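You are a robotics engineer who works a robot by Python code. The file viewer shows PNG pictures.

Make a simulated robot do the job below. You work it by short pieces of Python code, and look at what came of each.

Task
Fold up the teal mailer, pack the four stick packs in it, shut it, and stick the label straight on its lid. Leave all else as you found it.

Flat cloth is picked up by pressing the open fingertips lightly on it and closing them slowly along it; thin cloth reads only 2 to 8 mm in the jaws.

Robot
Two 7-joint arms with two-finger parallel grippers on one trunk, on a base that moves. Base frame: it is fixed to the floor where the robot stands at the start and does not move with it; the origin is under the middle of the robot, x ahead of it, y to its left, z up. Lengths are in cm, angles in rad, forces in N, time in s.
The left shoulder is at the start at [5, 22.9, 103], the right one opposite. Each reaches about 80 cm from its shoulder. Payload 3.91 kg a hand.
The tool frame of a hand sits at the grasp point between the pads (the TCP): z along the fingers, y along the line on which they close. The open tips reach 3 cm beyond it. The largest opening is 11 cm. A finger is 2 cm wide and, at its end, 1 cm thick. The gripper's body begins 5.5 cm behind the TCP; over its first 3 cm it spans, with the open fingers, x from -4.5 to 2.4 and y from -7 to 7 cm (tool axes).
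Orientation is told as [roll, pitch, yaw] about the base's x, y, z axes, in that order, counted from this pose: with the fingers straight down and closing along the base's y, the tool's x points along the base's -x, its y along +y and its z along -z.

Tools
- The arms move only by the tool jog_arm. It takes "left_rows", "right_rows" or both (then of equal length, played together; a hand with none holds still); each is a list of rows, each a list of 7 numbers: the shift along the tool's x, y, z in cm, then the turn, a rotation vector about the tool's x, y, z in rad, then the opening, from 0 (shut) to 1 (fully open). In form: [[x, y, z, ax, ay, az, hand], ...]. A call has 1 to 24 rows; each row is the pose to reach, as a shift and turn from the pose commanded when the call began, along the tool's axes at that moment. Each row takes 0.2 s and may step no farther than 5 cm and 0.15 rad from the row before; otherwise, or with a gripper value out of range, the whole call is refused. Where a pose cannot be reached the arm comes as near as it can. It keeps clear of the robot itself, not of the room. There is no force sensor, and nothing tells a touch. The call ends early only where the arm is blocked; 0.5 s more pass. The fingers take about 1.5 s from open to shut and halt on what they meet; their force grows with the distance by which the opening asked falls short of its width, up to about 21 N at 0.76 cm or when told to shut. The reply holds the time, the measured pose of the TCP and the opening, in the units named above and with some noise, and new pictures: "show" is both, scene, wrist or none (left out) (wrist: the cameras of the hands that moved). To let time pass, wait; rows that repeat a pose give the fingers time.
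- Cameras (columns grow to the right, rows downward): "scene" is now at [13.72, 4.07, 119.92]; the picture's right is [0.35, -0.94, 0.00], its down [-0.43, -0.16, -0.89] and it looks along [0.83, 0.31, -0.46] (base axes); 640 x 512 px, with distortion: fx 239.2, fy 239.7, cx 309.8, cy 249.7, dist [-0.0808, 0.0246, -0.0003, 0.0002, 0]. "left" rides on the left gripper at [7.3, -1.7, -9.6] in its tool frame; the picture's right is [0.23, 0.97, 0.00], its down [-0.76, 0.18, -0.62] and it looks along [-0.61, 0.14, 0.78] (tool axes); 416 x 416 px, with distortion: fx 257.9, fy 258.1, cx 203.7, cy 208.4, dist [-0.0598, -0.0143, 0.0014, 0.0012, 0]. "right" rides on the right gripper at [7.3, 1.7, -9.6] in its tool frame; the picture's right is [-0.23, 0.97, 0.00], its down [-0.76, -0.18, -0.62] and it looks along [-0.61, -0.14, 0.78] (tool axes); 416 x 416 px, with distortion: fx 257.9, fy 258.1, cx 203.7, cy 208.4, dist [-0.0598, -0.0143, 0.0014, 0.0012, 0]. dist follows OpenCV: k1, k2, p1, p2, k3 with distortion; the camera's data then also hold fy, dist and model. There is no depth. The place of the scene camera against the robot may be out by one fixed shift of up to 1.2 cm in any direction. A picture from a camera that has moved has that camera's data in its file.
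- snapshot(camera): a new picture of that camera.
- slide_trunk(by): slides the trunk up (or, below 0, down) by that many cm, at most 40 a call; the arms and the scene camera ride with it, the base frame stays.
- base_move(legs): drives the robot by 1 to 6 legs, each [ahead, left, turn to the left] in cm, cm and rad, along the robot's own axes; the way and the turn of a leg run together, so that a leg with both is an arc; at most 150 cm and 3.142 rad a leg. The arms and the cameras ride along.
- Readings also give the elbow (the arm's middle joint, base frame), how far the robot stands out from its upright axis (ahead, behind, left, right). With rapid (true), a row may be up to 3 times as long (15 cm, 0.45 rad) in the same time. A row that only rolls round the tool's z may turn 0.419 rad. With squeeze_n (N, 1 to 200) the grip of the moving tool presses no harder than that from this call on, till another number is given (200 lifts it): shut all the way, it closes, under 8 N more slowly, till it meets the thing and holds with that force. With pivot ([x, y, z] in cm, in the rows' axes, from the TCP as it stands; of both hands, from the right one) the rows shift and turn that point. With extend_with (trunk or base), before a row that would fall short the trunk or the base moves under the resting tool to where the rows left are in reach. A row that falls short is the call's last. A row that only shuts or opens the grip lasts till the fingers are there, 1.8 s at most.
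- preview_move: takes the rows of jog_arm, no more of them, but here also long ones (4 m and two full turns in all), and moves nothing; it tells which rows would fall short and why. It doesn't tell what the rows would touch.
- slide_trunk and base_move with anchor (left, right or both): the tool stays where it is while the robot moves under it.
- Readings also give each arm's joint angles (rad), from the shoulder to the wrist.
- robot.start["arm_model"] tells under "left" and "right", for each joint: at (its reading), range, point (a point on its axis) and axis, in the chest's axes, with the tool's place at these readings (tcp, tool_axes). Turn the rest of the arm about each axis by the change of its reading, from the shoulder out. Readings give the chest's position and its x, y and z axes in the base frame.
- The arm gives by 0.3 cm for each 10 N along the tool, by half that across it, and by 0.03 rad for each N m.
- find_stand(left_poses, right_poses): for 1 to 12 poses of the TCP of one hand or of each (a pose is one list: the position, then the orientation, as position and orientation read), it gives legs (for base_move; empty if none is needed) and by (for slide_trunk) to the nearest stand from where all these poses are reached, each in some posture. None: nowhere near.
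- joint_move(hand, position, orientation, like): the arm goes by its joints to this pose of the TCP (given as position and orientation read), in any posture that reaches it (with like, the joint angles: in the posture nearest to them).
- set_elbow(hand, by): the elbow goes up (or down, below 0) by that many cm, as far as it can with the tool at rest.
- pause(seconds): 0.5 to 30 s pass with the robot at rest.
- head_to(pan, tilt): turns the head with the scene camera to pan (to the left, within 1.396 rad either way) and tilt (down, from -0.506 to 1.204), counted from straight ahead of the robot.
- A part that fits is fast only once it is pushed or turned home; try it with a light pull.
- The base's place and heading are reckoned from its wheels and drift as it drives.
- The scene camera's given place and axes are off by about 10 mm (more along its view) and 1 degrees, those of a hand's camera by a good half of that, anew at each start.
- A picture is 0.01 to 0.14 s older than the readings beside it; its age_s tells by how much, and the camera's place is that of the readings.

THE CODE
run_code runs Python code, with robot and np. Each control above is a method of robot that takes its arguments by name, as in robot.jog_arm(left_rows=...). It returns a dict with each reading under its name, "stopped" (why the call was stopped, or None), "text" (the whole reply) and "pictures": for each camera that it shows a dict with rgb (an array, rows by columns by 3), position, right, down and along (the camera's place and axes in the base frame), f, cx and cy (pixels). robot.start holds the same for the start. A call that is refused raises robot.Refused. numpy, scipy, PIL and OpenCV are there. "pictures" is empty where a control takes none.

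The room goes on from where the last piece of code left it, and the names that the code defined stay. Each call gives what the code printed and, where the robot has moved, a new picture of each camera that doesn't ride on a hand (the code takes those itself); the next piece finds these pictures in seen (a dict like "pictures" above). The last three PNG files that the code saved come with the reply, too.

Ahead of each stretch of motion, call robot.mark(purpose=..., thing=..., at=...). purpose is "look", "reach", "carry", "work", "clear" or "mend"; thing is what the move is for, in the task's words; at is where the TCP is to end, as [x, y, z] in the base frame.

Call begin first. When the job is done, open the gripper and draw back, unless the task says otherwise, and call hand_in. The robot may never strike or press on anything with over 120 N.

Request:
begin()

```text
The code runs in /workdir/runs/start0.
clock: 0.0
left_position: [43.27, 35.71, 104.49]
left_orientation: [0.001, 0.0, 0.001]
left_gripper_width: 11.0
left_joint angles: [-0.407, 2.286, 0.569, 1.606, 2.22, -1.59, 0.389]
left_elbow: [14.98, 45.34, 121.9]
right_position: [41.61, -2.82, 99.15]
right_orientation: [0.002, -0.001, -0.001]
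right_gripper_width: 10.98
right_joint angles: [1.766, 0.316, -1.323, 1.649, -1.354, 1.859, -1.754]
right_elbow: [34.16, -30.9, 109.24]
trunk travel left (down, up): [-25.0, 25.3]
robot x, y, heading: [0.29, 0.15, -0.005]
stands out: [47.7, 29.5, 52.8, 36.9]
chest position: [-0.15, 0.11, 102.94]
chest axes: [[1.0, 0.0, 0.0], [0.0, 1.0, 0.0], [0.0, 0.0, 1.0]]
head pan, tilt: [0.361, 0.482]
at 0 s; pictures: scene
```

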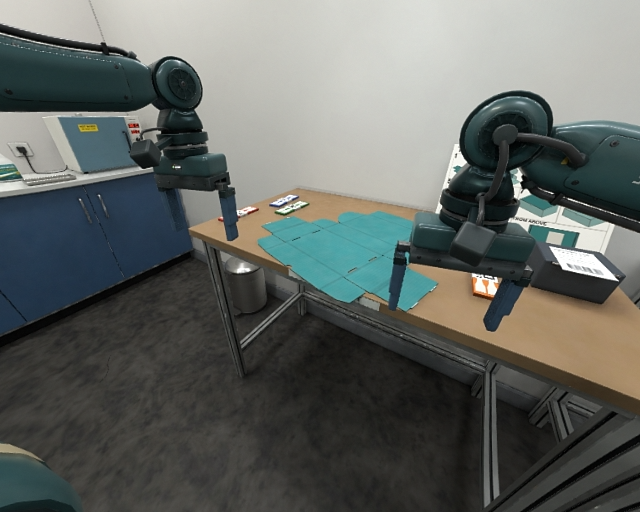

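```python
import cv2, json
from PIL import Image
print(robot.start.keys())
print(robot.start['arm_model'])
def save(p,name,scale=2):
    im=Image.fromarray(p['rgb']); 
    im=im.resize((im.width*scale,im.height*scale),Image.LANCZOS); im.save(name)
P={}
for c in ['scene','left','right']:
    r=robot.snapshot(camera=c)
    P[c]=r['pictures'][c]
    print(c,{k:v for k,v in P[c].items() if k!='rgb'})
    save(P[c],c+'.png')
print(r['text'])
```

```text
dict_keys(['stopped', 'text', 'clock', 'left_position', 'left_orientation', 'left_gripper_width', 'left_joint angles', 'left_elbow', 'right_position', 'right_orientation', 'right_gripper_width', 'right_joint angles', 'right_elbow', 'trunk travel left (down, up)', 'robot x, y, heading', 'stands out', 'chest position', 'chest axes', 'head pan, tilt', 'pictures', 'arm_model'])
{'left': {'at': [-0.40596, 2.2869, 0.56845, 1.605, 2.21971, -1.59017, 0.38903], 'range': [[-1.15192, 2.96706], [-0.40143, 2.56563], [-2.56563, 2.56563], [0.03491, 2.51327], [-2.86234, 2.86234], [-2.00713, 2.00713], [-3.00197, 3.00197]], 'point': [[5.0, 16.46, 0.0], [5.0, 22.9, 0.0], [7.41, 29.92, 5.61], [14.91, 45.58, 18.78], [24.37, 43.42, 20.17], [43.24, 35.69, 20.57], [43.24, 35.69, 15.07]], 'axis': [[0.0, -1.0, 0.0], [0.9187, 0.0, -0.3949], [-0.2592, -0.7543, -0.6031], [0.2435, 0.5533, -0.7966], [-0.9252, 0.379, -0.0196], [-0.3791, -0.9254, 0.0], [-0.0002, 0.0001, 1.0]], 'slides': [False, False, False, False, False, False, False], 'tcp': [43.25, 35.69, 1.57], 'tool_axes': [[-1.0, -0.0002, -0.0002], [-0.0002, 1.0, -0.0001], [0.0002, -0.0001, -1.0]]}, 'right': {'at': [1.7654, 0.31556, -1.32279, 1.64864, -1.35385, 1.85808, -1.75336], 'range': [[-1.15192, 2.96706], [-0.40143, 2.56563], [-2.56563, 2.56563], [0.03491, 2.51327], [-2.86234, 2.86234], [-2.00713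, 2.00713], [-3.00197, 3.00197]], 'point': [[5.0, -16.46, 0.0], [5.0, -22.9, 0.0], [13.67, -25.79, 1.71], [34.41, -30.68, 6.3], [37.98, -22.1, 9.43], [41.54, -2.87, 15.22], [41.54, -2.87, 9.72]], 'axis': [[0.0, -1.0, 0.0], [0.1934, 0.0, -0.9811], [0.9327, -0.3104, 0.1838], [-0.2622, -0.2333, 0.9364], [0.1745, 0.9429, 0.2838], [-0.9833, 0.182, -0.0001], [0.0002, 0.0003, -1.0]], 'slides': [False, False, False, False, False, False, False], 'tcp': [41.55, -2.86, -3.78], 'tool_axes': [[-1.0, 0.0005, -0.0002], [0.0005, 1.0, 0.0003], [0.0002, 0.0003, -1.0]]}}
scene {'position': array([ 13.72,   4.07, 119.92]), 'right': array([ 0.353 , -0.9356,  0.    ]), 'down': array([-0.4333, -0.1635, -0.8863]), 'along': array([ 0.8292,  0.3129, -0.4631]), 'f': 239.2, 'cx': 309.8, 'cy': 249.7, 'fy': 239.7, 'dist': array([-0.0808,  0.0246, -0.0003,  0.0002,  0.    ]), 'model': 'radial', 'age_s': 0.087}
left {'position': array([ 36.06,  34.09, 114.07]), 'right': array([-0.2278,  0.9737, -0.0011]), 'down': array([0.7611, 0.1788, 0.6235]), 'along': array([ 0.6074,  0.1412, -0.7818]), 'f': 257.9, 'cx': 203.7, 'cy': 208.4, 'fy': 258.1, 'dist': array([-0.0598, -0.0143,  0.0014,  0.0012,  0.    ]), 'model': 'radial', 'age_s': 0.098}
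right {'position': array([ 34.14,  -1.14, 108.82]), 'right': array([0.2284, 0.9735, 0.0013]), 'down': array([ 0.7609, -0.1793,  0.6236]), 'along': array([ 0.6073, -0.1414, -0.7818]), 'f': 257.9, 'cx': 203.7, 'cy': 208.4, 'fy': 258.1, 'dist': array([-0.0598, -0.0143,  0.0014,  0.0012,  0.    ]), 'model': 'radial', 'age_s': 0.097}
taken
at 0 s; pictures: scene.png, left.png, right.png
```

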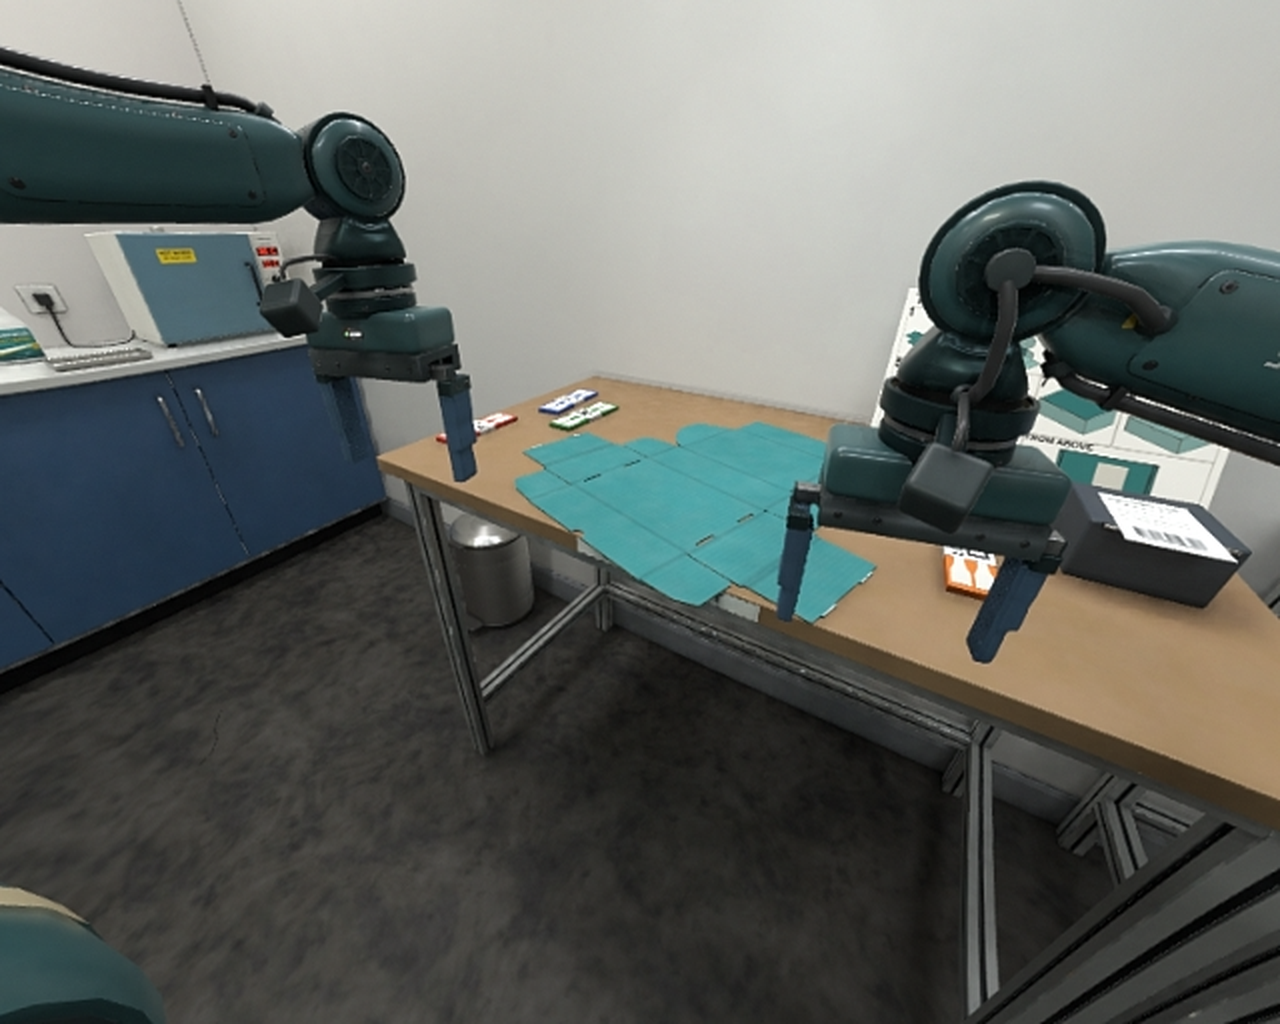

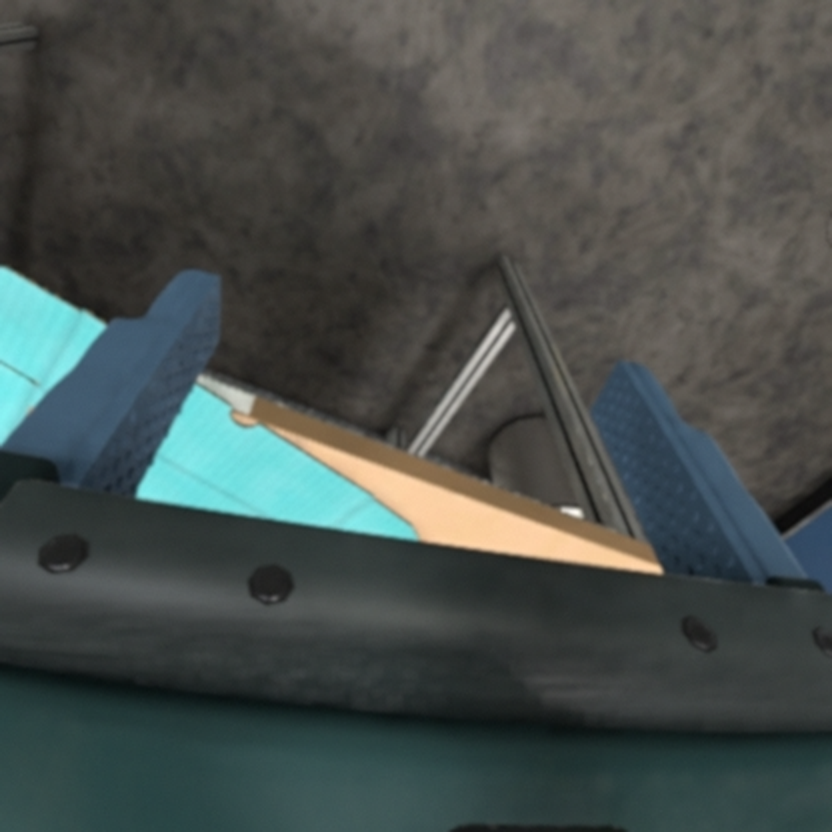

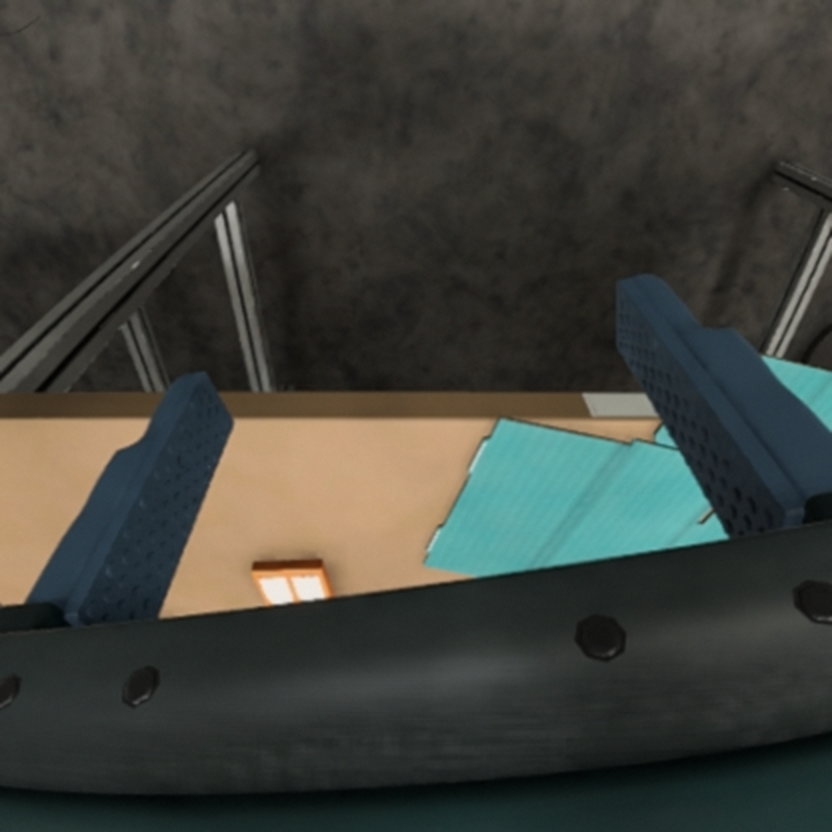

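```python
from scipy.spatial.transform import Rotation as Rot
def K(p): return np.array([[p['f'],0,p['cx']],[0,p['fy'],p['cy']],[0,0,1.]])
def Rc(p): return np.array([p['right'],p['down'],p['along']])
def ray(p,u,v):
    x=cv2.undistortPointsIter(np.array([[[u,v]]],float),K(p),np.array(p['dist'],float),None,None,(3,100,1e-9))[0,0]
    d=Rc(p).T@np.array([x[0],x[1],1.]); return d/np.linalg.norm(d)
def onz(p,u,v,z):
    d=ray(p,u,v); o=np.array(p['position']); return o+d*(z-o[2])/d[2]
def proj(p,X):
    X=np.atleast_2d(np.array(X,float)); c=(X-np.array(p['position']))@Rc(p).T
    x=c[:,0]/c[:,2]; y=c[:,1]/c[:,2]; r2=x*x+y*y; k1,k2,p1,p2,k3=p['dist']
    f=1+k1*r2+k2*r2*r2+k3*r2**3
    xd=x*f+2*p1*x*y+p2*(r2+2*x*x); yd=y*f+p1*(r2+2*y*y)+2*p2*x*y
    return np.stack([xd*p['f']+p['cx'],yd*p['fy']+p['cy']],1)
def tri(obs):
    A=np.zeros((3,3));b=np.zeros(3)
    for p,u,v in obs:
        d=ray(p,u,v);M=np.eye(3)-np.outer(d,d);A+=M;b+=M@np.array(p['position'])
    X=np.linalg.solve(A,b)
    return X,[np.round(proj(p,X)[0]-[u,v],1).tolist() for p,u,v in obs]
def snap(c,n=4):
    ps=[robot.snapshot(camera=c)['pictures'][c] for i in range(n)]
    p=dict(ps[-1]); p['rgb']=np.mean([q['rgb'].astype(float) for q in ps],0).round().astype(np.uint8)
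    for k in ['position','right','down','along']: p[k]=np.mean([q[k] for q in ps],0)
    return p
def crop(p,box,name,s=4,grid=True,pts=None):
    x0,y0,x1,y1=box
    im=cv2.resize(p['rgb'][y0:y1,x0:x1],None,fx=s,fy=s,interpolation=cv2.INTER_CUBIC)
    if grid:
        st=20 if (x1-x0)>100 else 10
        for x in range((x0+st-1)//st*st,x1,st):
            X=int((x-x0+.5)*s);cv2.line(im,(X,0),(X,8),(255,255,0),1);cv2.putText(im,str(x),(X-12,20),0,0.38,(255,0,0),1)
        for y in range((y0+st-1)//st*st,y1,st):
            Y=int((y-y0+.5)*s);cv2.line(im,(0,Y),(8,Y),(255,255,0),1);cv2.putText(im,str(y),(10,Y+4),0,0.38,(255,0,0),1)
    if pts is not None:
        for u,v in pts: cv2.circle(im,(int((u-x0+.5)*s),int((v-y0+.5)*s)),3,(255,0,255),-1)
    Image.fromarray(im).save(name)
S0=snap('scene',8);L0=snap('left');R0=snap('right')
crop(S0,(180,170,460,330),'a.png',5)
crop(S0,(420,130,640,330),'b.png',5)
crop(R0,(100,160,416,320),'c.png',4)
```

```text
at 0 s; pictures: a.png, b.png, c.png
```

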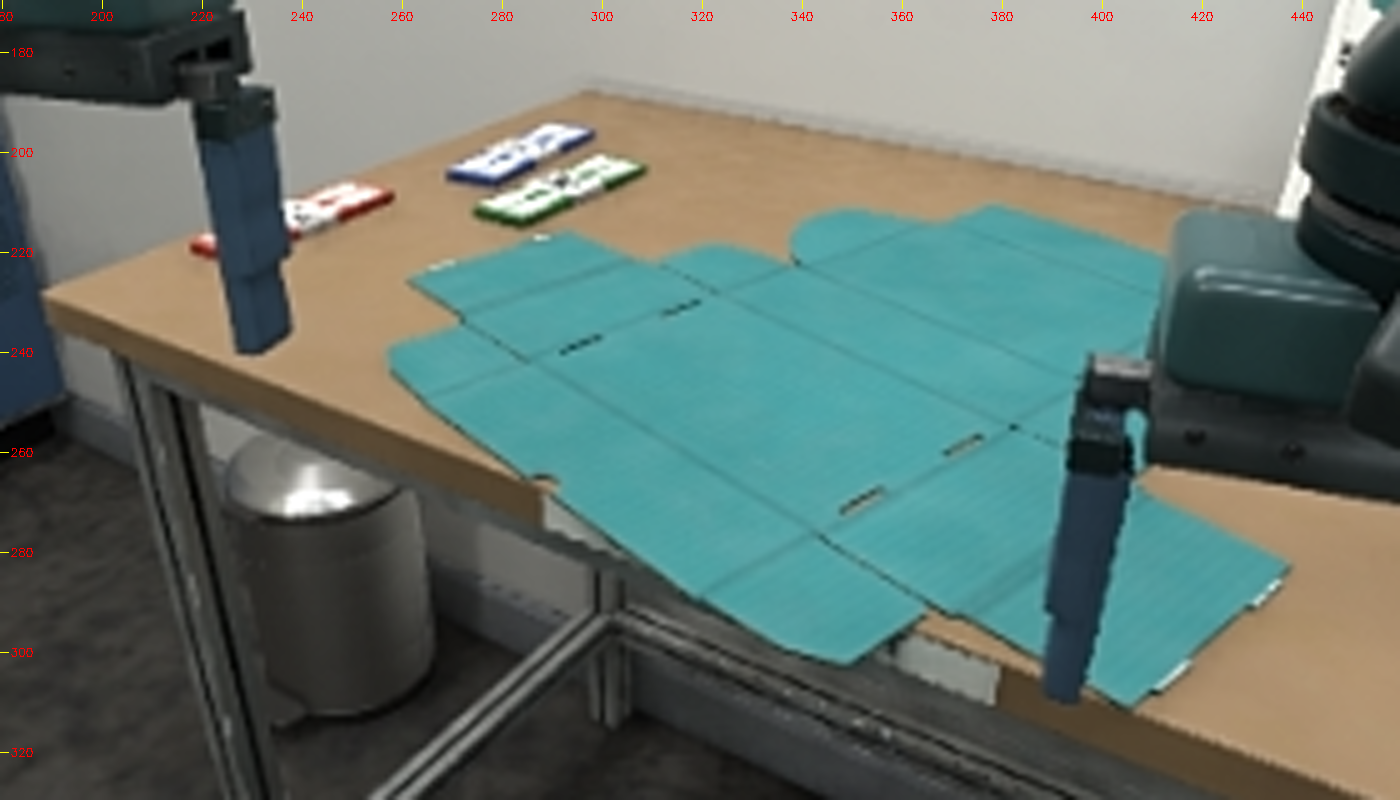

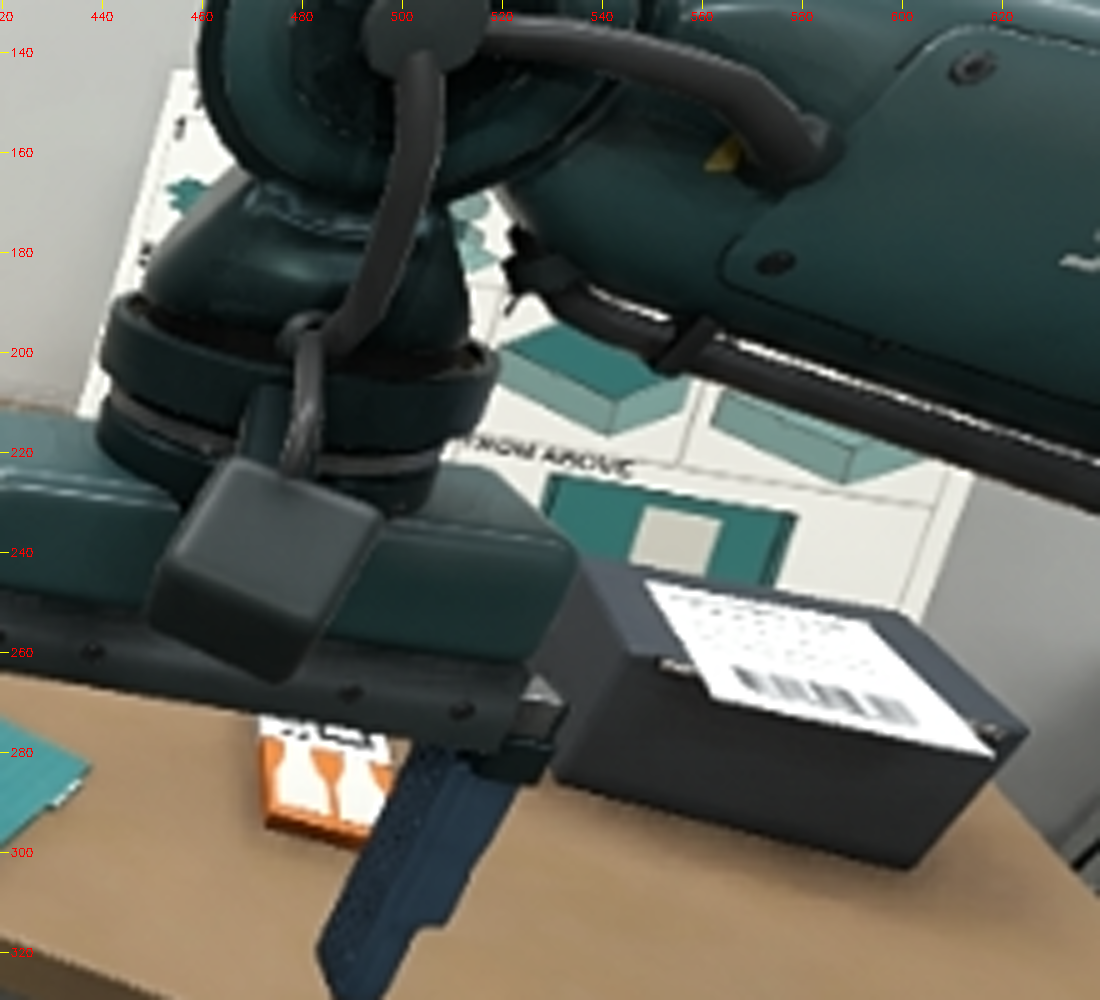

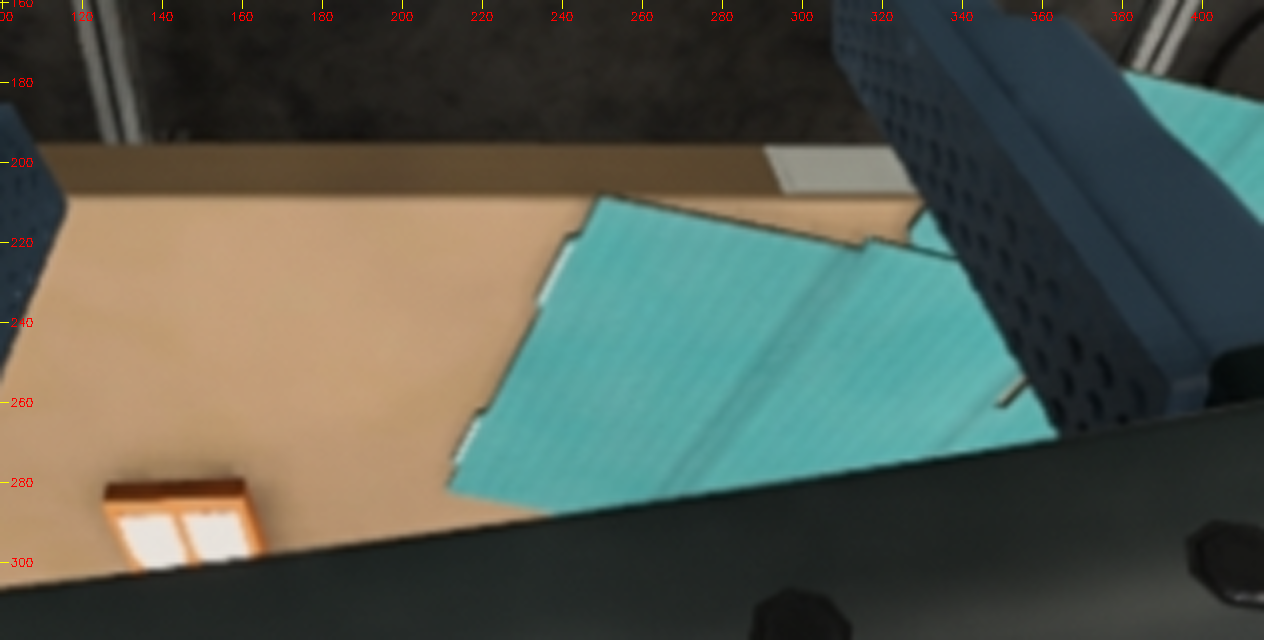

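```python
np.set_printoptions(precision=2,suppress=True,linewidth=150)
print(tri([(S0,405.5,311),(R0,249.5,208.3)]))
print(tri([(S0,437.5,282.7),(R0,211.3,282)]))
print(tri([(S0,379.5,302.5),(R0,295,207.5)]))
print(tri([(S0,378.5,310.5),(R0,290.7,196)]))
print(tri([(S0,288,267),(L0,127,199)]))
print(tri([(S0,288.2,275),(L0,125,207)]))
print(tri([(S0,288,265.3),(L0,122,210)]))
crop(L0,(0,100,416,300),'c.png',3)
for z in [74,76,78]:
  print(z)
  for n,(u,v) in dict(tFL=(188.5,227.5),tBL=(296.5,187.5),tR=(640,402),fl=(285.3,241.6),bl=(323,228),br=(382.3,255),fr=(343,276.5)).items():
    print(n,onz(S0,u,v,z))
```

```text
(array([47.88, -0.4 , 92.31]), [[0.4, 0.4], [1.0, 0.4]])
(array([46.85, -3.61, 99.62]), [[0.3, 0.2], [0.7, 0.2]])
(array([50.26,  3.89, 90.76]), [[1.0, 1.6], [3.1, 2.1]])
(array([50.09,  3.86, 89.1 ]), [[0.7, 1.1], [2.1, 1.3]])
(array([59.23, 28.08, 87.18]), [[-3.5, 4.0], [-6.2, 7.9]])
(array([61.27, 28.13, 84.68]), [[-0.0, 0.0], [-0.0, 0.1]])
(array([60.15, 27.99, 87.69]), [[-1.7, 2.2], [-3.1, 4.4]])
74
tFL [ 96.92 102.46  74.  ]
tBL [196.42  84.85  74.  ]
tR [ 59.49 -46.02  74.  ]
fl [99.35 48.   74.  ]
bl [120.24  37.18  74.  ]
br [101.91   6.32  74.  ]
fr [81.46 17.49 74.  ]
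76
tFL [93.3  98.18 76.  ]
tBL [188.46  81.33  76.  ]
tR [ 57.5  -43.84  76.  ]
fl [95.62 46.09 76.  ]
bl [115.6   35.74  76.  ]
br [98.06  6.22 76.  ]
fr [78.51 16.91 76.  ]
78
tFL [89.67 93.89 78.  ]
tBL [180.51  77.81  78.  ]
tR [ 55.51 -41.65  78.  ]
fl [91.89 44.17 78.  ]
bl [110.96  34.3   78.  ]
br [94.22  6.12 78.  ]
fr [75.56 16.32 78.  ]
at 0 s; pictures: c.png
```

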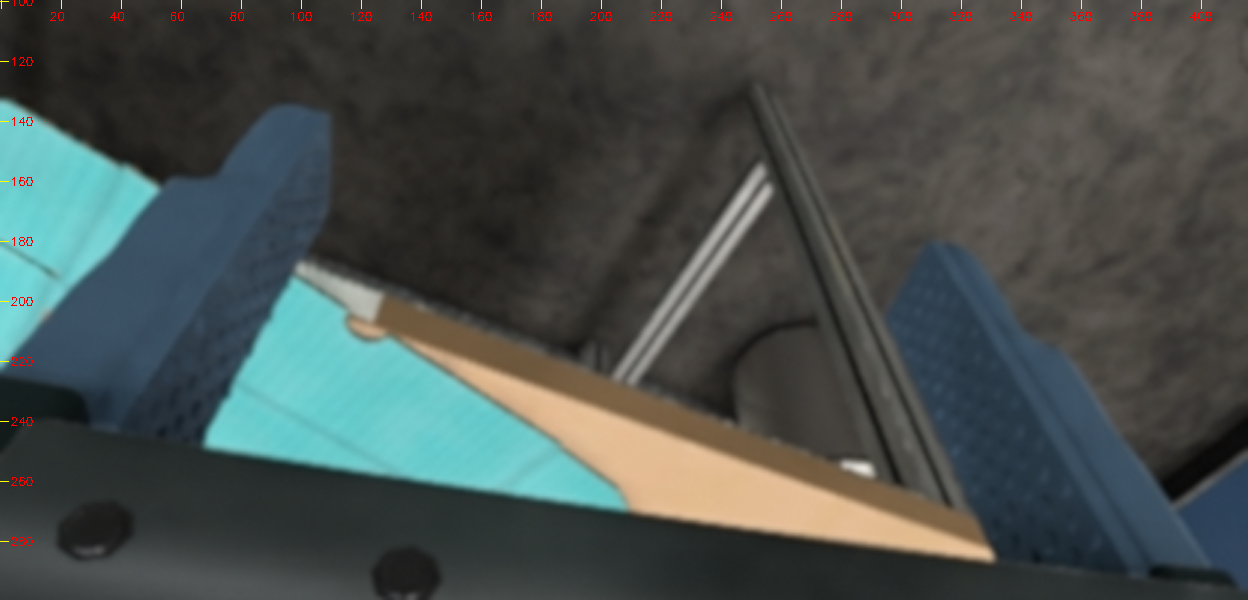

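```python
print(tri([(S0,288,267),(L0,125,207)]))
print(tri([(S0,288.2,275),(L0,127,198)]))
print(tri([(S0,288,264.8),(L0,120,212)]))
print(tri([(S0,349,302.3),(L0,2,132.5)]))
print(tri([(S0,257.5,243.5),(L0,206,262)]))
print(tri([(S0,349,302.3),(R0,381,177),(L0,2,132.5)]))
for z in [84,86,88]:
  print(z)
  for n,(u,v) in dict(tFL=(188.5,227.5),tBL=(296.5,187.5),tR=(640,402),fl=(285.3,241.6),bl=(323,228),br=(382.3,255),fr=(343,276.5),c1=(405.5,311),c2=(437.5,282.7)).items():
    print(n,onz(S0,u,v,z))
  print(onz(R0,249.5,208.3,z),onz(R0,211.3,282,z))
```

```text
(array([60.26, 28.16, 86.99]), [[-2.0, 2.5], [-3.5, 4.9]])
(array([60.15, 28.04, 84.82]), [[-1.5, 1.9], [-2.6, 3.6]])
(array([60.15, 27.88, 87.98]), [[-1.4, 1.8], [-2.5, 3.6]])
(array([54.21, 11.02, 84.66]), [[-3.7, 4.9], [-6.9, 8.1]])
(array([67.21, 41.31, 88.34]), [[-1.5, 1.9], [-2.5, 4.0]])
(array([52.1 , 12.29, 86.75]), [[-11.2, 2.1], [-13.4, 7.6], [-11.4, 1.2]])
84
tFL [78.8  81.04 84.  ]
tBL [156.63  67.26  84.  ]
tR [ 49.53 -35.11  84.  ]
fl [80.7  38.43 84.  ]
bl [97.04 29.97 84.  ]
br [82.7   5.83 84.  ]
fr [66.71 14.57 84.  ]
c1 [58.25 -1.66 84.  ]
c2 [72.42 -9.45 84.  ]
[54.7  -0.13 84.  ] [68.36 -7.89 84.  ]
86
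tFL [75.18 76.75 86.  ]
tBL [148.68  63.74  86.  ]
tR [ 47.53 -32.93  86.  ]
fl [76.97 36.52 86.  ]
bl [92.4  28.53 86.  ]
br [78.86  5.73 86.  ]
fr [63.76 13.98 86.  ]
c1 [55.77 -1.34 86.  ]
c2 [69.15 -8.7  86.  ]
[53.04 -0.21 86.  ] [65.61 -7.34 86.  ]
88
tFL [71.55 72.47 88.  ]
tBL [140.72  60.22  88.  ]
tR [ 45.54 -30.75  88.  ]
fl [73.24 34.61 88.  ]
bl [87.76 27.09 88.  ]
br [75.02  5.63 88.  ]
fr [60.81 13.4  88.  ]
c1 [53.29 -1.02 88.  ]
c2 [65.88 -7.95 88.  ]
[51.38 -0.29 88.  ] [62.85 -6.8  88.  ]
at 0 s; pictures: none, as the robot has not moved
```

```python
R00=np.array([[-1,0,0],[0,1,0],[0,0,-1.]])
def Rtool(o): return Rot.from_euler('xyz',o).as_matrix()@R00
def tips(pos,ori,w):
    R=Rtool(ori); return np.array([np.array(pos)+R@np.array([x,s*(w/2+t),3]) for s in (-1,1) for t in (0,1) for x in (-1,1)])
st=robot.start
tl=tips(st['left_position'],st['left_orientation'],11);tr=tips(st['right_position'],st['right_orientation'],11)
crop(S0,(150,170,260,250),'a.png',10,pts=proj(S0,tl))
crop(S0,(370,260,530,345),'b.png',8,pts=proj(S0,tr))
crop(R0,(60,110,380,260),'c.png',4,pts=proj(R0,tr))
print(proj(S0,tl),proj(S0,tr),proj(R0,tr),proj(L0,tl))
```

```text
[[232.68 243.05]
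 [225.52 247.88]
 [237.35 243.93]
 [230.3  248.84]
 [186.4  234.31]
 [178.3  238.4 ]
 [182.61 233.6 ]
 [174.46 237.62]] [[470.74 328.  ]
 [473.79 338.93]
 [478.84 329.78]
 [482.35 340.89]
 [388.38 309.69]
 [387.15 318.86]
 [381.46 308.12]
 [379.9  317.15]] [[122.97 205.6 ]
 [108.9  179.21]
 [108.55 208.44]
 [ 93.6  182.61]
 [303.08 170.98]
 [303.03 138.58]
 [320.89 167.65]
 [322.35 134.8 ]] [[103.35 167.66]
 [103.32 134.52]
 [ 85.41 164.27]
 [ 83.86 130.69]
 [286.1  203.21]
 [300.58 176.17]
 [300.81 206.15]
 [316.21 179.67]]
at 0 s; pictures: a.png, b.png, c.png
```

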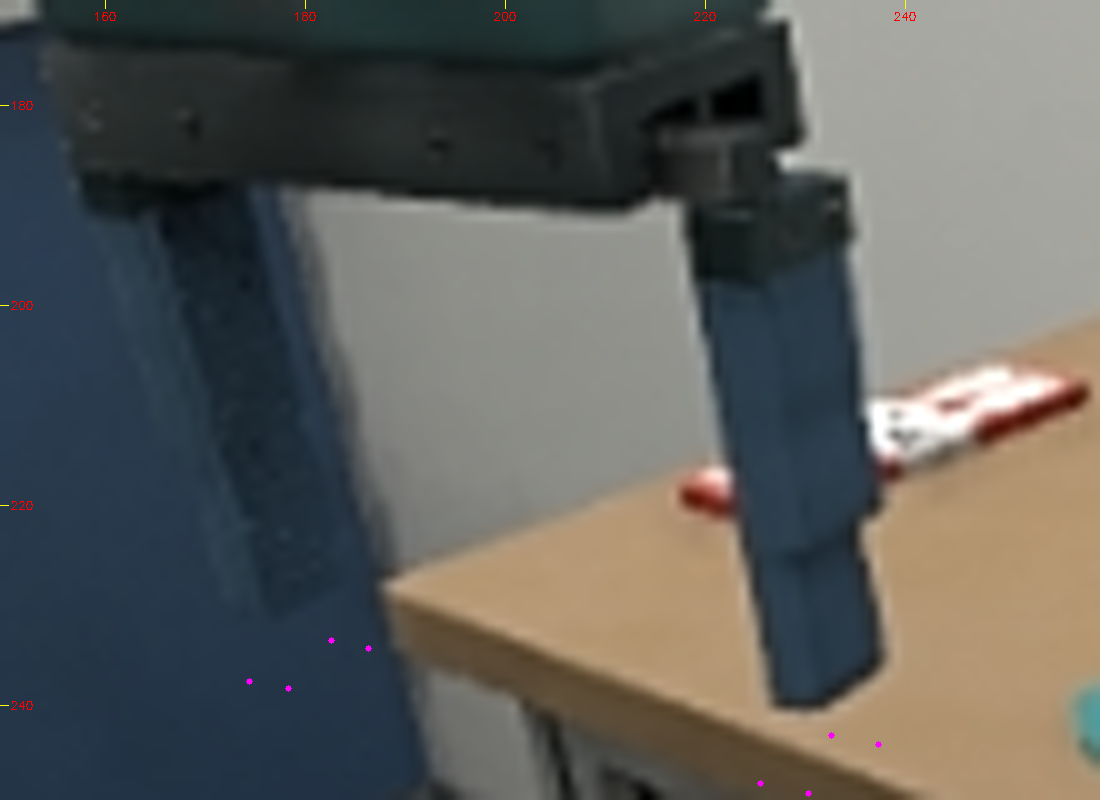

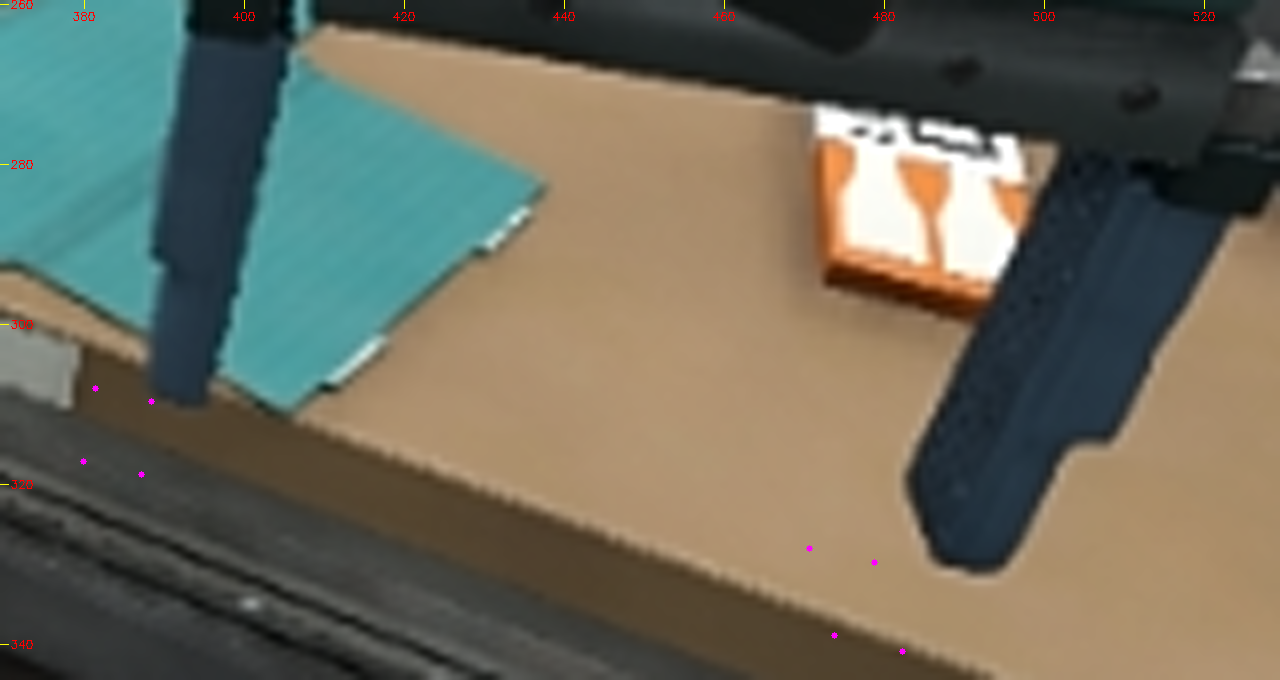

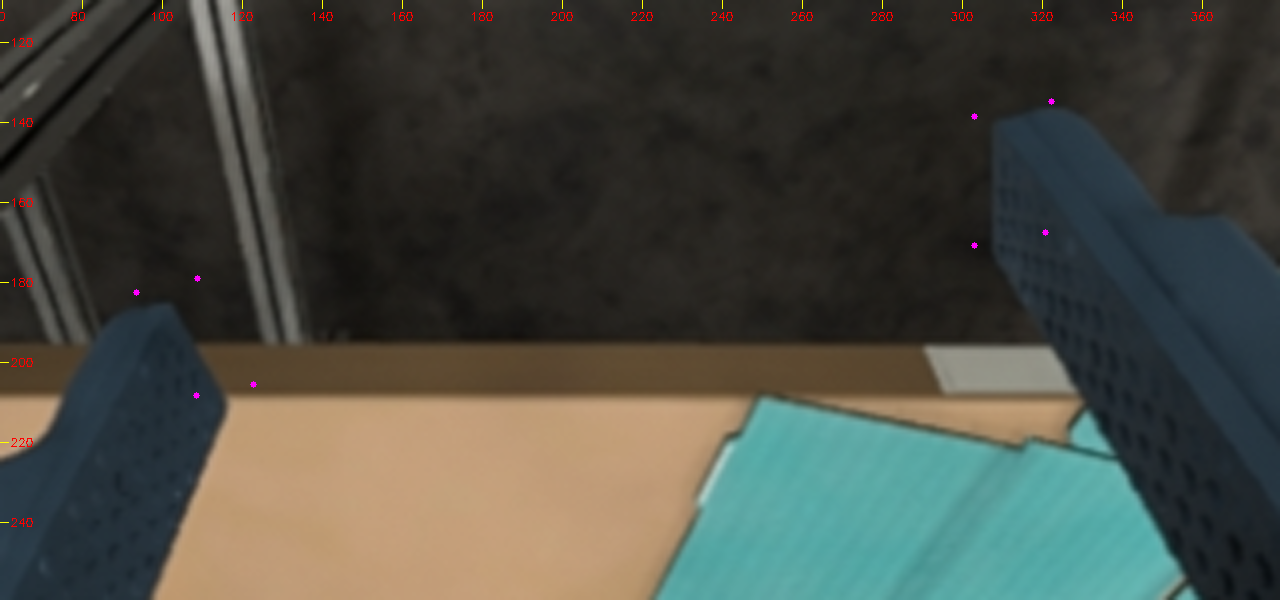

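```python
from scipy.optimize import least_squares
CAL={'scene':np.zeros(9),'left':np.zeros(9),'right':np.zeros(9)}
def corr(p,cam,c=None):
    c=CAL[cam] if c is None else c
    R=Rc(p); q=dict(p)
    q['position']=np.array(p['position'])+R.T@c[:3]+c[6:9]
    R2=Rot.from_rotvec(c[3:6]).as_matrix()@R
    q['right'],q['down'],q['along']=R2
    return q
def tp(pos,ori,loc): return np.array(pos)+Rtool(ori)@np.array(loc,float)
lp,lo,rp,ro=st['left_position'],st['left_orientation'],st['right_position'],st['right_orientation']
# known points: (pic,cam,X,u,v)
KN=[(S0,'scene',tp(lp,lo,[-1,-6.5,3]),238,235.7),(S0,'scene',tp(lp,lo,[1,-5.5,3]),226.7,239.7),(S0,'scene',tp(lp,lo,[1,5.5,3]),178,231),(S0,'scene',tp(lp,lo,[-1,5.5,3]),185.5,227),
(S0,'scene',tp(rp,ro,[-1,-5.5,3]),482.7,319.5),(S0,'scene',tp(rp,ro,[1,-5.5,3]),486,330),(S0,'scene',tp(rp,ro,[1,-6.5,3]),494.5,332),(S0,'scene',tp(rp,ro,[1,5.5,3]),395.5,310.5),(S0,'scene',tp(rp,ro,[1,6.5,3]),388,309),
(R0,'right',tp(rp,ro,[-1,-5.5,3]),116.5,211),(R0,'right',tp(rp,ro,[1,-5.5,3]),102,185),(R0,'right',tp(rp,ro,[-1,5.5,3]),307.5,173),(R0,'right',tp(rp,ro,[1,5.5,3]),307.5,140),
(L0,'left',tp(lp,lo,[-1,-5.5,3]),109.5,170),(L0,'left',tp(lp,lo,[1,-5.5,3]),109.5,137),(L0,'left',tp(lp,lo,[-1,5.5,3]),295.5,205),(L0,'left',tp(lp,lo,[1,5.5,3]),310,180)]
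TP=[[(S0,'scene',405.5,311),(R0,'right',249.5,208.3)],[(S0,'scene',437.5,282.7),(R0,'right',211.3,282)],[(S0,'scene',379.5,302.5),(R0,'right',295,207.5)],
[(S0,'scene',288,267),(L0,'left',125,207)],[(S0,'scene',349,302.3),(L0,'left',2,132.5)],[(S0,'scene',257.5,243.5),(L0,'left',206,262)],[(S0,'scene',472.5,295),(R0,'right',160.5,279.3)]]
def ba():
    def un(x): return {'scene':x[:9],'left':np.r_[x[9:15],0,0,0],'right':np.r_[x[15:21],0,0,0]}
    def f(x):
        C=un(x);z=x[21];r=[]
        for p,c,X,u,v in KN: r+=list((proj(corr(p,c,C[c]),X)[0]-[u,v])/1.5)
        for i,ob in enumerate(TP):
            X=[x[22+2*i],x[23+2*i],z]
            for p,c,u,v in ob: r+=list((proj(corr(p,c,C[c]),X)[0]-[u,v])/.8)
        r+=list(x[:9]/np.array([.6,.6,.9,.012,.012,.012,.5,.5,.5]))
        r+=list(x[9:21]/np.array([.4,.4,.5,.008,.008,.008]*2))
        return np.array(r)
    x0=np.r_[np.zeros(21),85,np.concatenate([onz(ob[0][0],ob[0][2],ob[0][3],85)[:2] for ob in TP])]
    s=least_squares(f,x0); cov=np.linalg.inv(s.jac.T@s.jac)
    print('z',s.x[21],np.sqrt(cov[21,21]),'cost',s.cost); print(s.fun[:-21])
    return un(s.x),s.x[21]
C,zt=ba(); 
with np.printoptions(precision=4): print(C)
CAL.update(C)
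Sc=corr(S0,'scene')
for n,(u,v) in dict(tFL=(188.5,227.5),tBL=(296.5,187.5),tR=(640,402),fl=(285.3,241.6),bl=(323,228),br=(382.3,255),fr=(343,276.5),c1=(405.5,311),c2=(437.5,282.7),fwr=(320,289.5),fwl=(266.5,249),lidl=(339,222),lid2=(368,214),tuck=(379,210.7),red=(238,214),blue=(284,200),green=(292,208),orange=(485,285),disp1=(530,285),disp2=(602,303)).items():
    print(n,onz(Sc,u,v,zt))
```

```text
z 84.91042230803751 0.27691497825257216 cost 36.304457181176744
[ 0.24 -0.19 -0.34 -0.04 -1.17 -0.23 -0.63 -0.43 -0.16 -0.58  0.26 -0.13  0.5  -0.21  0.67  0.02  0.63 -0.07  0.77  0.06  0.02 -0.76 -0.06  0.39
 -0.04 -0.42  0.43 -0.56  0.93 -0.76 -1.27  1.39 -0.74 -0.   -1.    1.01 -0.36  0.59 -0.12 -0.23 -0.13 -0.11 -0.34  0.35 -0.11  0.19  2.78  0.92
  1.6  -0.36 -3.2  -0.92 -2.21  0.53  2.36  0.79  1.3  -0.26 -0.02 -0.13 -0.04 -0.07]
{'scene': array([-0.6839,  0.199 ,  1.1345,  0.03  , -0.0113, -0.0126,  0.0628,  0.5313, -0.2846]), 'left': array([-0.2659, -0.0504,  0.1353, -0.0079,  0.0087,  0.012 ,  0.    ,  0.    ,  0.    ]), 'right': array([ 0.1573, -0.3596,  0.8159,  0.0041,  0.0054, -0.0074,  0.    ,  0.    ,  0.    ])}
tFL [72.33 72.9  84.91]
tBL [134.18  56.52  84.91]
tR [ 45.93 -31.37  84.91]
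fl [73.69 35.13 84.91]
bl [87.29 27.1  84.91]
br [75.19  6.   84.91]
fr [61.54 14.15 84.91]
c1 [54.01 -0.48 84.91]
c2 [66.3  -7.67 84.91]
fwr [54.97 17.91 84.91]
fwl [67.58 38.38 84.91]
lidl [94.34 23.12 84.91]
lid2 [106.17  14.17  84.91]
tuck [111.56  10.37  84.91]
red [89.42 63.41 84.91]
blue [111.74  53.48  84.91]
green [102.75  45.51  84.91]
orange [ 68.95 -18.55  84.91]
disp1 [ 72.43 -29.17  84.91]
disp2 [ 69.96 -41.3   84.91]
at 0 s; pictures: none, as the robot has not moved
```

```python
LAST={}
def keep(r):
    LAST.update({k:v for k,v in r.items() if k not in('pictures',)}); return r
keep(robot.start)
def leg_to(x,y,h):
    x0,y0,h0=LAST['robot x, y, heading']; th=h-h0
    d=np.array([[np.cos(h0),np.sin(h0)],[-np.sin(h0),np.cos(h0)]])@np.array([x-x0,y-y0])
    if abs(th)>1e-4:
        V=np.array([[np.sin(th),-(1-np.cos(th))],[1-np.cos(th),np.sin(th)]])/th; d=np.linalg.solve(V,d)
    return [float(d[0]),float(d[1]),float(th)]
robot.mark(purpose='reach',thing='teal mailer',at=[62,24,110])
r=keep(robot.slide_trunk(by=12))
r=keep(robot.base_move(legs=[leg_to(19.2,34.5,-0.248)]))
r=keep(robot.head_to(pan=0,tilt=0.75)); print(r['text'])
S1=snap('scene',8);L1=snap('left');R1=snap('right')
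save(S1,'a.png');save(L1,'b.png');save(R1,'c.png')
```

```text
clock: 7.1
left_position: [69.63, 56.93, 116.59]
left_orientation: [0.001, 0.0, -0.255]
left_gripper_width: 11.0
left_joint angles: [-0.405, 2.288, 0.569, 1.604, 2.22, -1.592, 0.389]
left_elbow: [44.94, 74.14, 133.7]
right_position: [58.27, 20.24, 111.36]
right_orientation: [-0.001, 0.0, -0.257]
right_gripper_width: 10.98
right_joint angles: [1.768, 0.314, -1.323, 1.646, -1.353, 1.859, -1.754]
right_elbow: [44.34, -4.85, 121.36]
trunk travel left (down, up): [-36.9, 13.4]
robot x, y, heading: [18.95, 33.52, -0.256]
stands out: [47.7, 29.5, 52.8, 36.8]
chest position: [18.9, 33.46, 114.92]
chest axes: [[0.9674, -0.2533, 0.0], [0.2533, 0.9674, 0.0], [0.0, 0.0, 1.0]]
head pan, tilt: [0.0, 0.75]
at 7 s; pictures: scene, a.png, b.png, c.png
```

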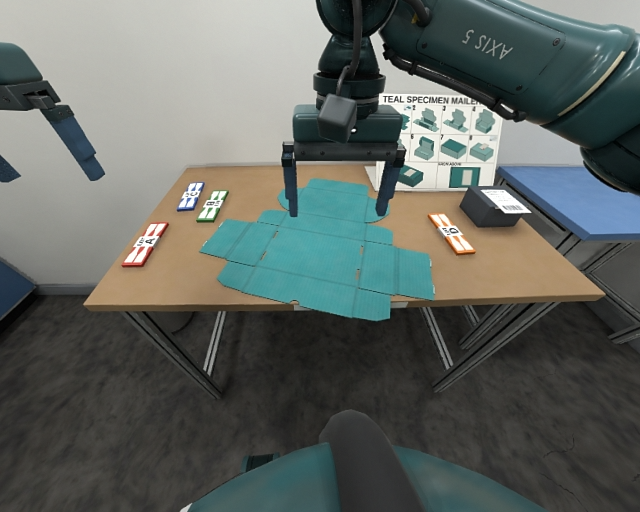

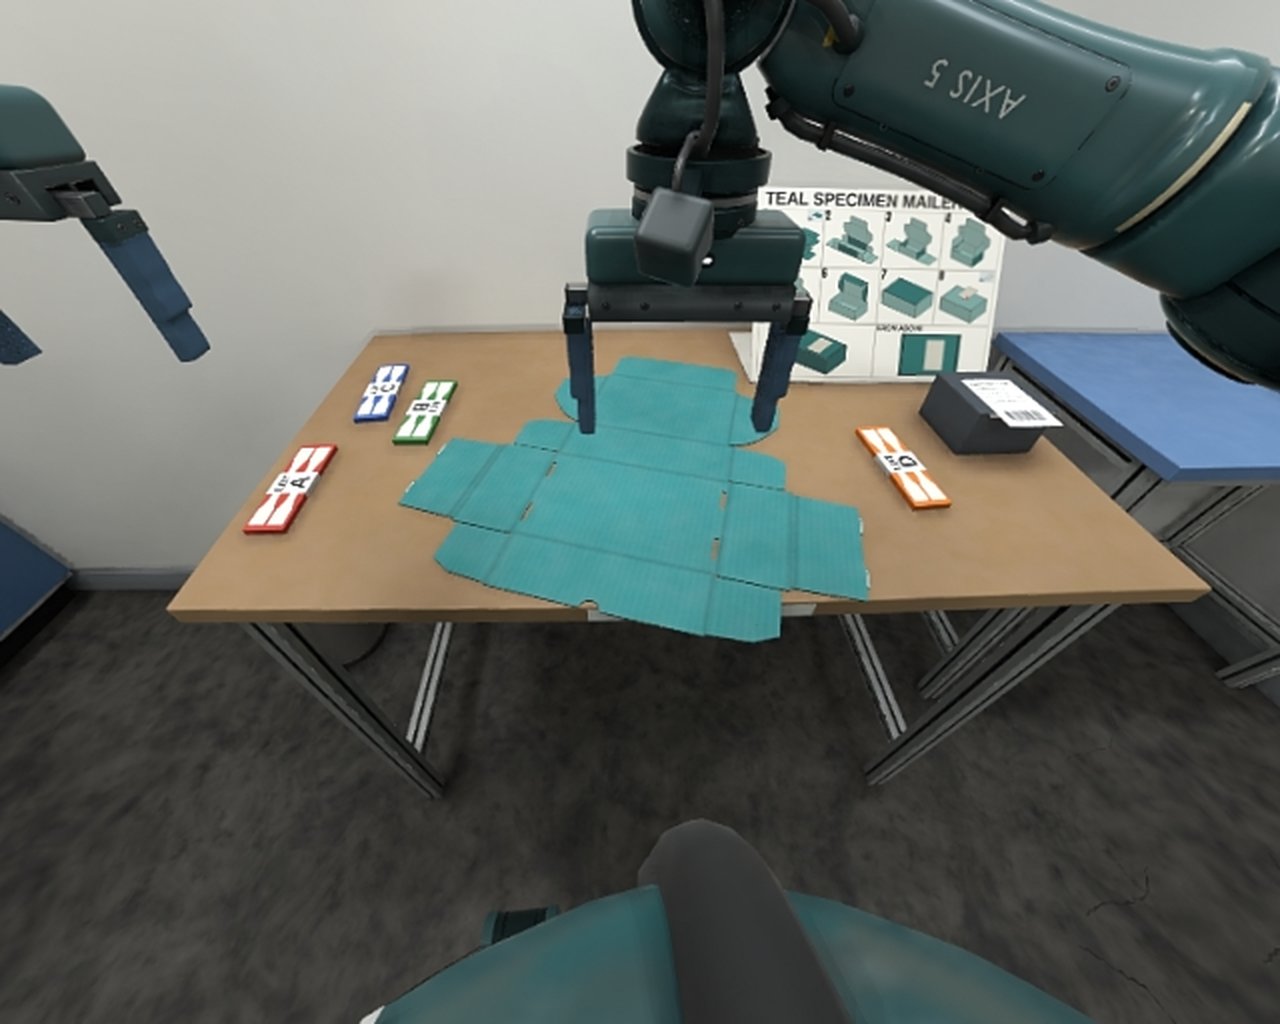

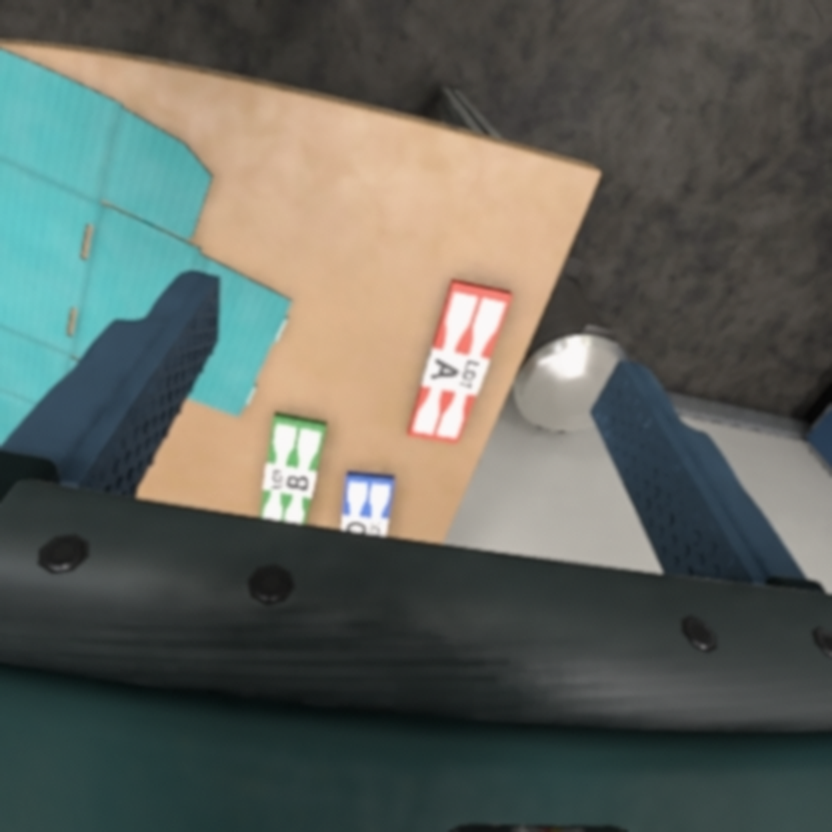

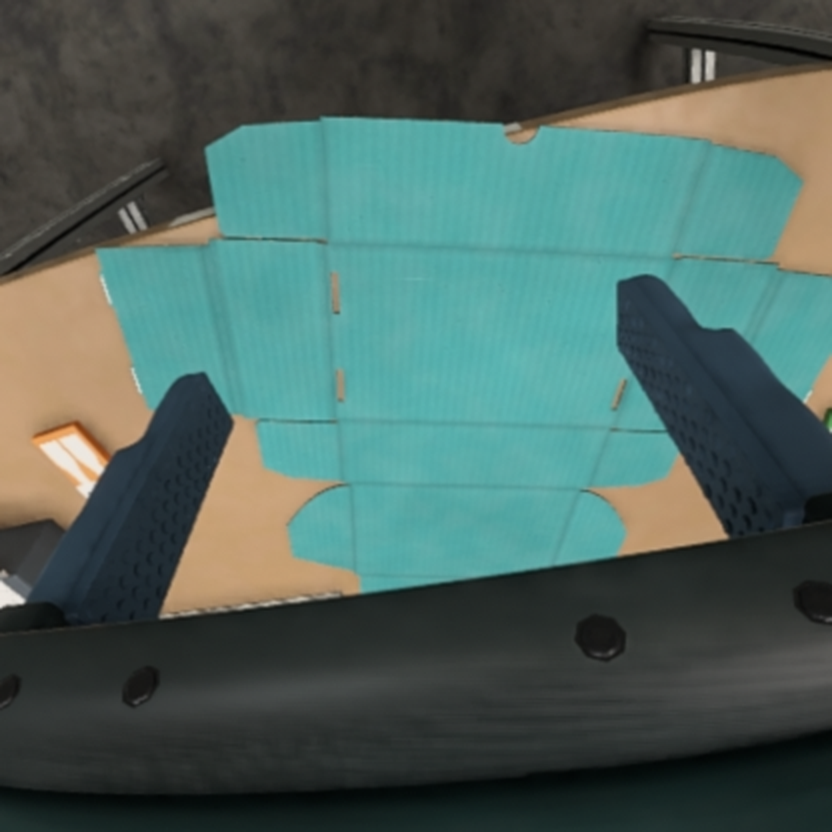

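```python
S1=snap('scene',16); ST1=dict(LAST)
crop(S1,(375,88,510,198),'a.png',10,grid=False)
crop(S1,(190,170,450,330),'b.png',6)
crop(R1,(30,40,416,310),'c.png',4)
```

```text
at 7 s; pictures: a.png, b.png, c.png
```

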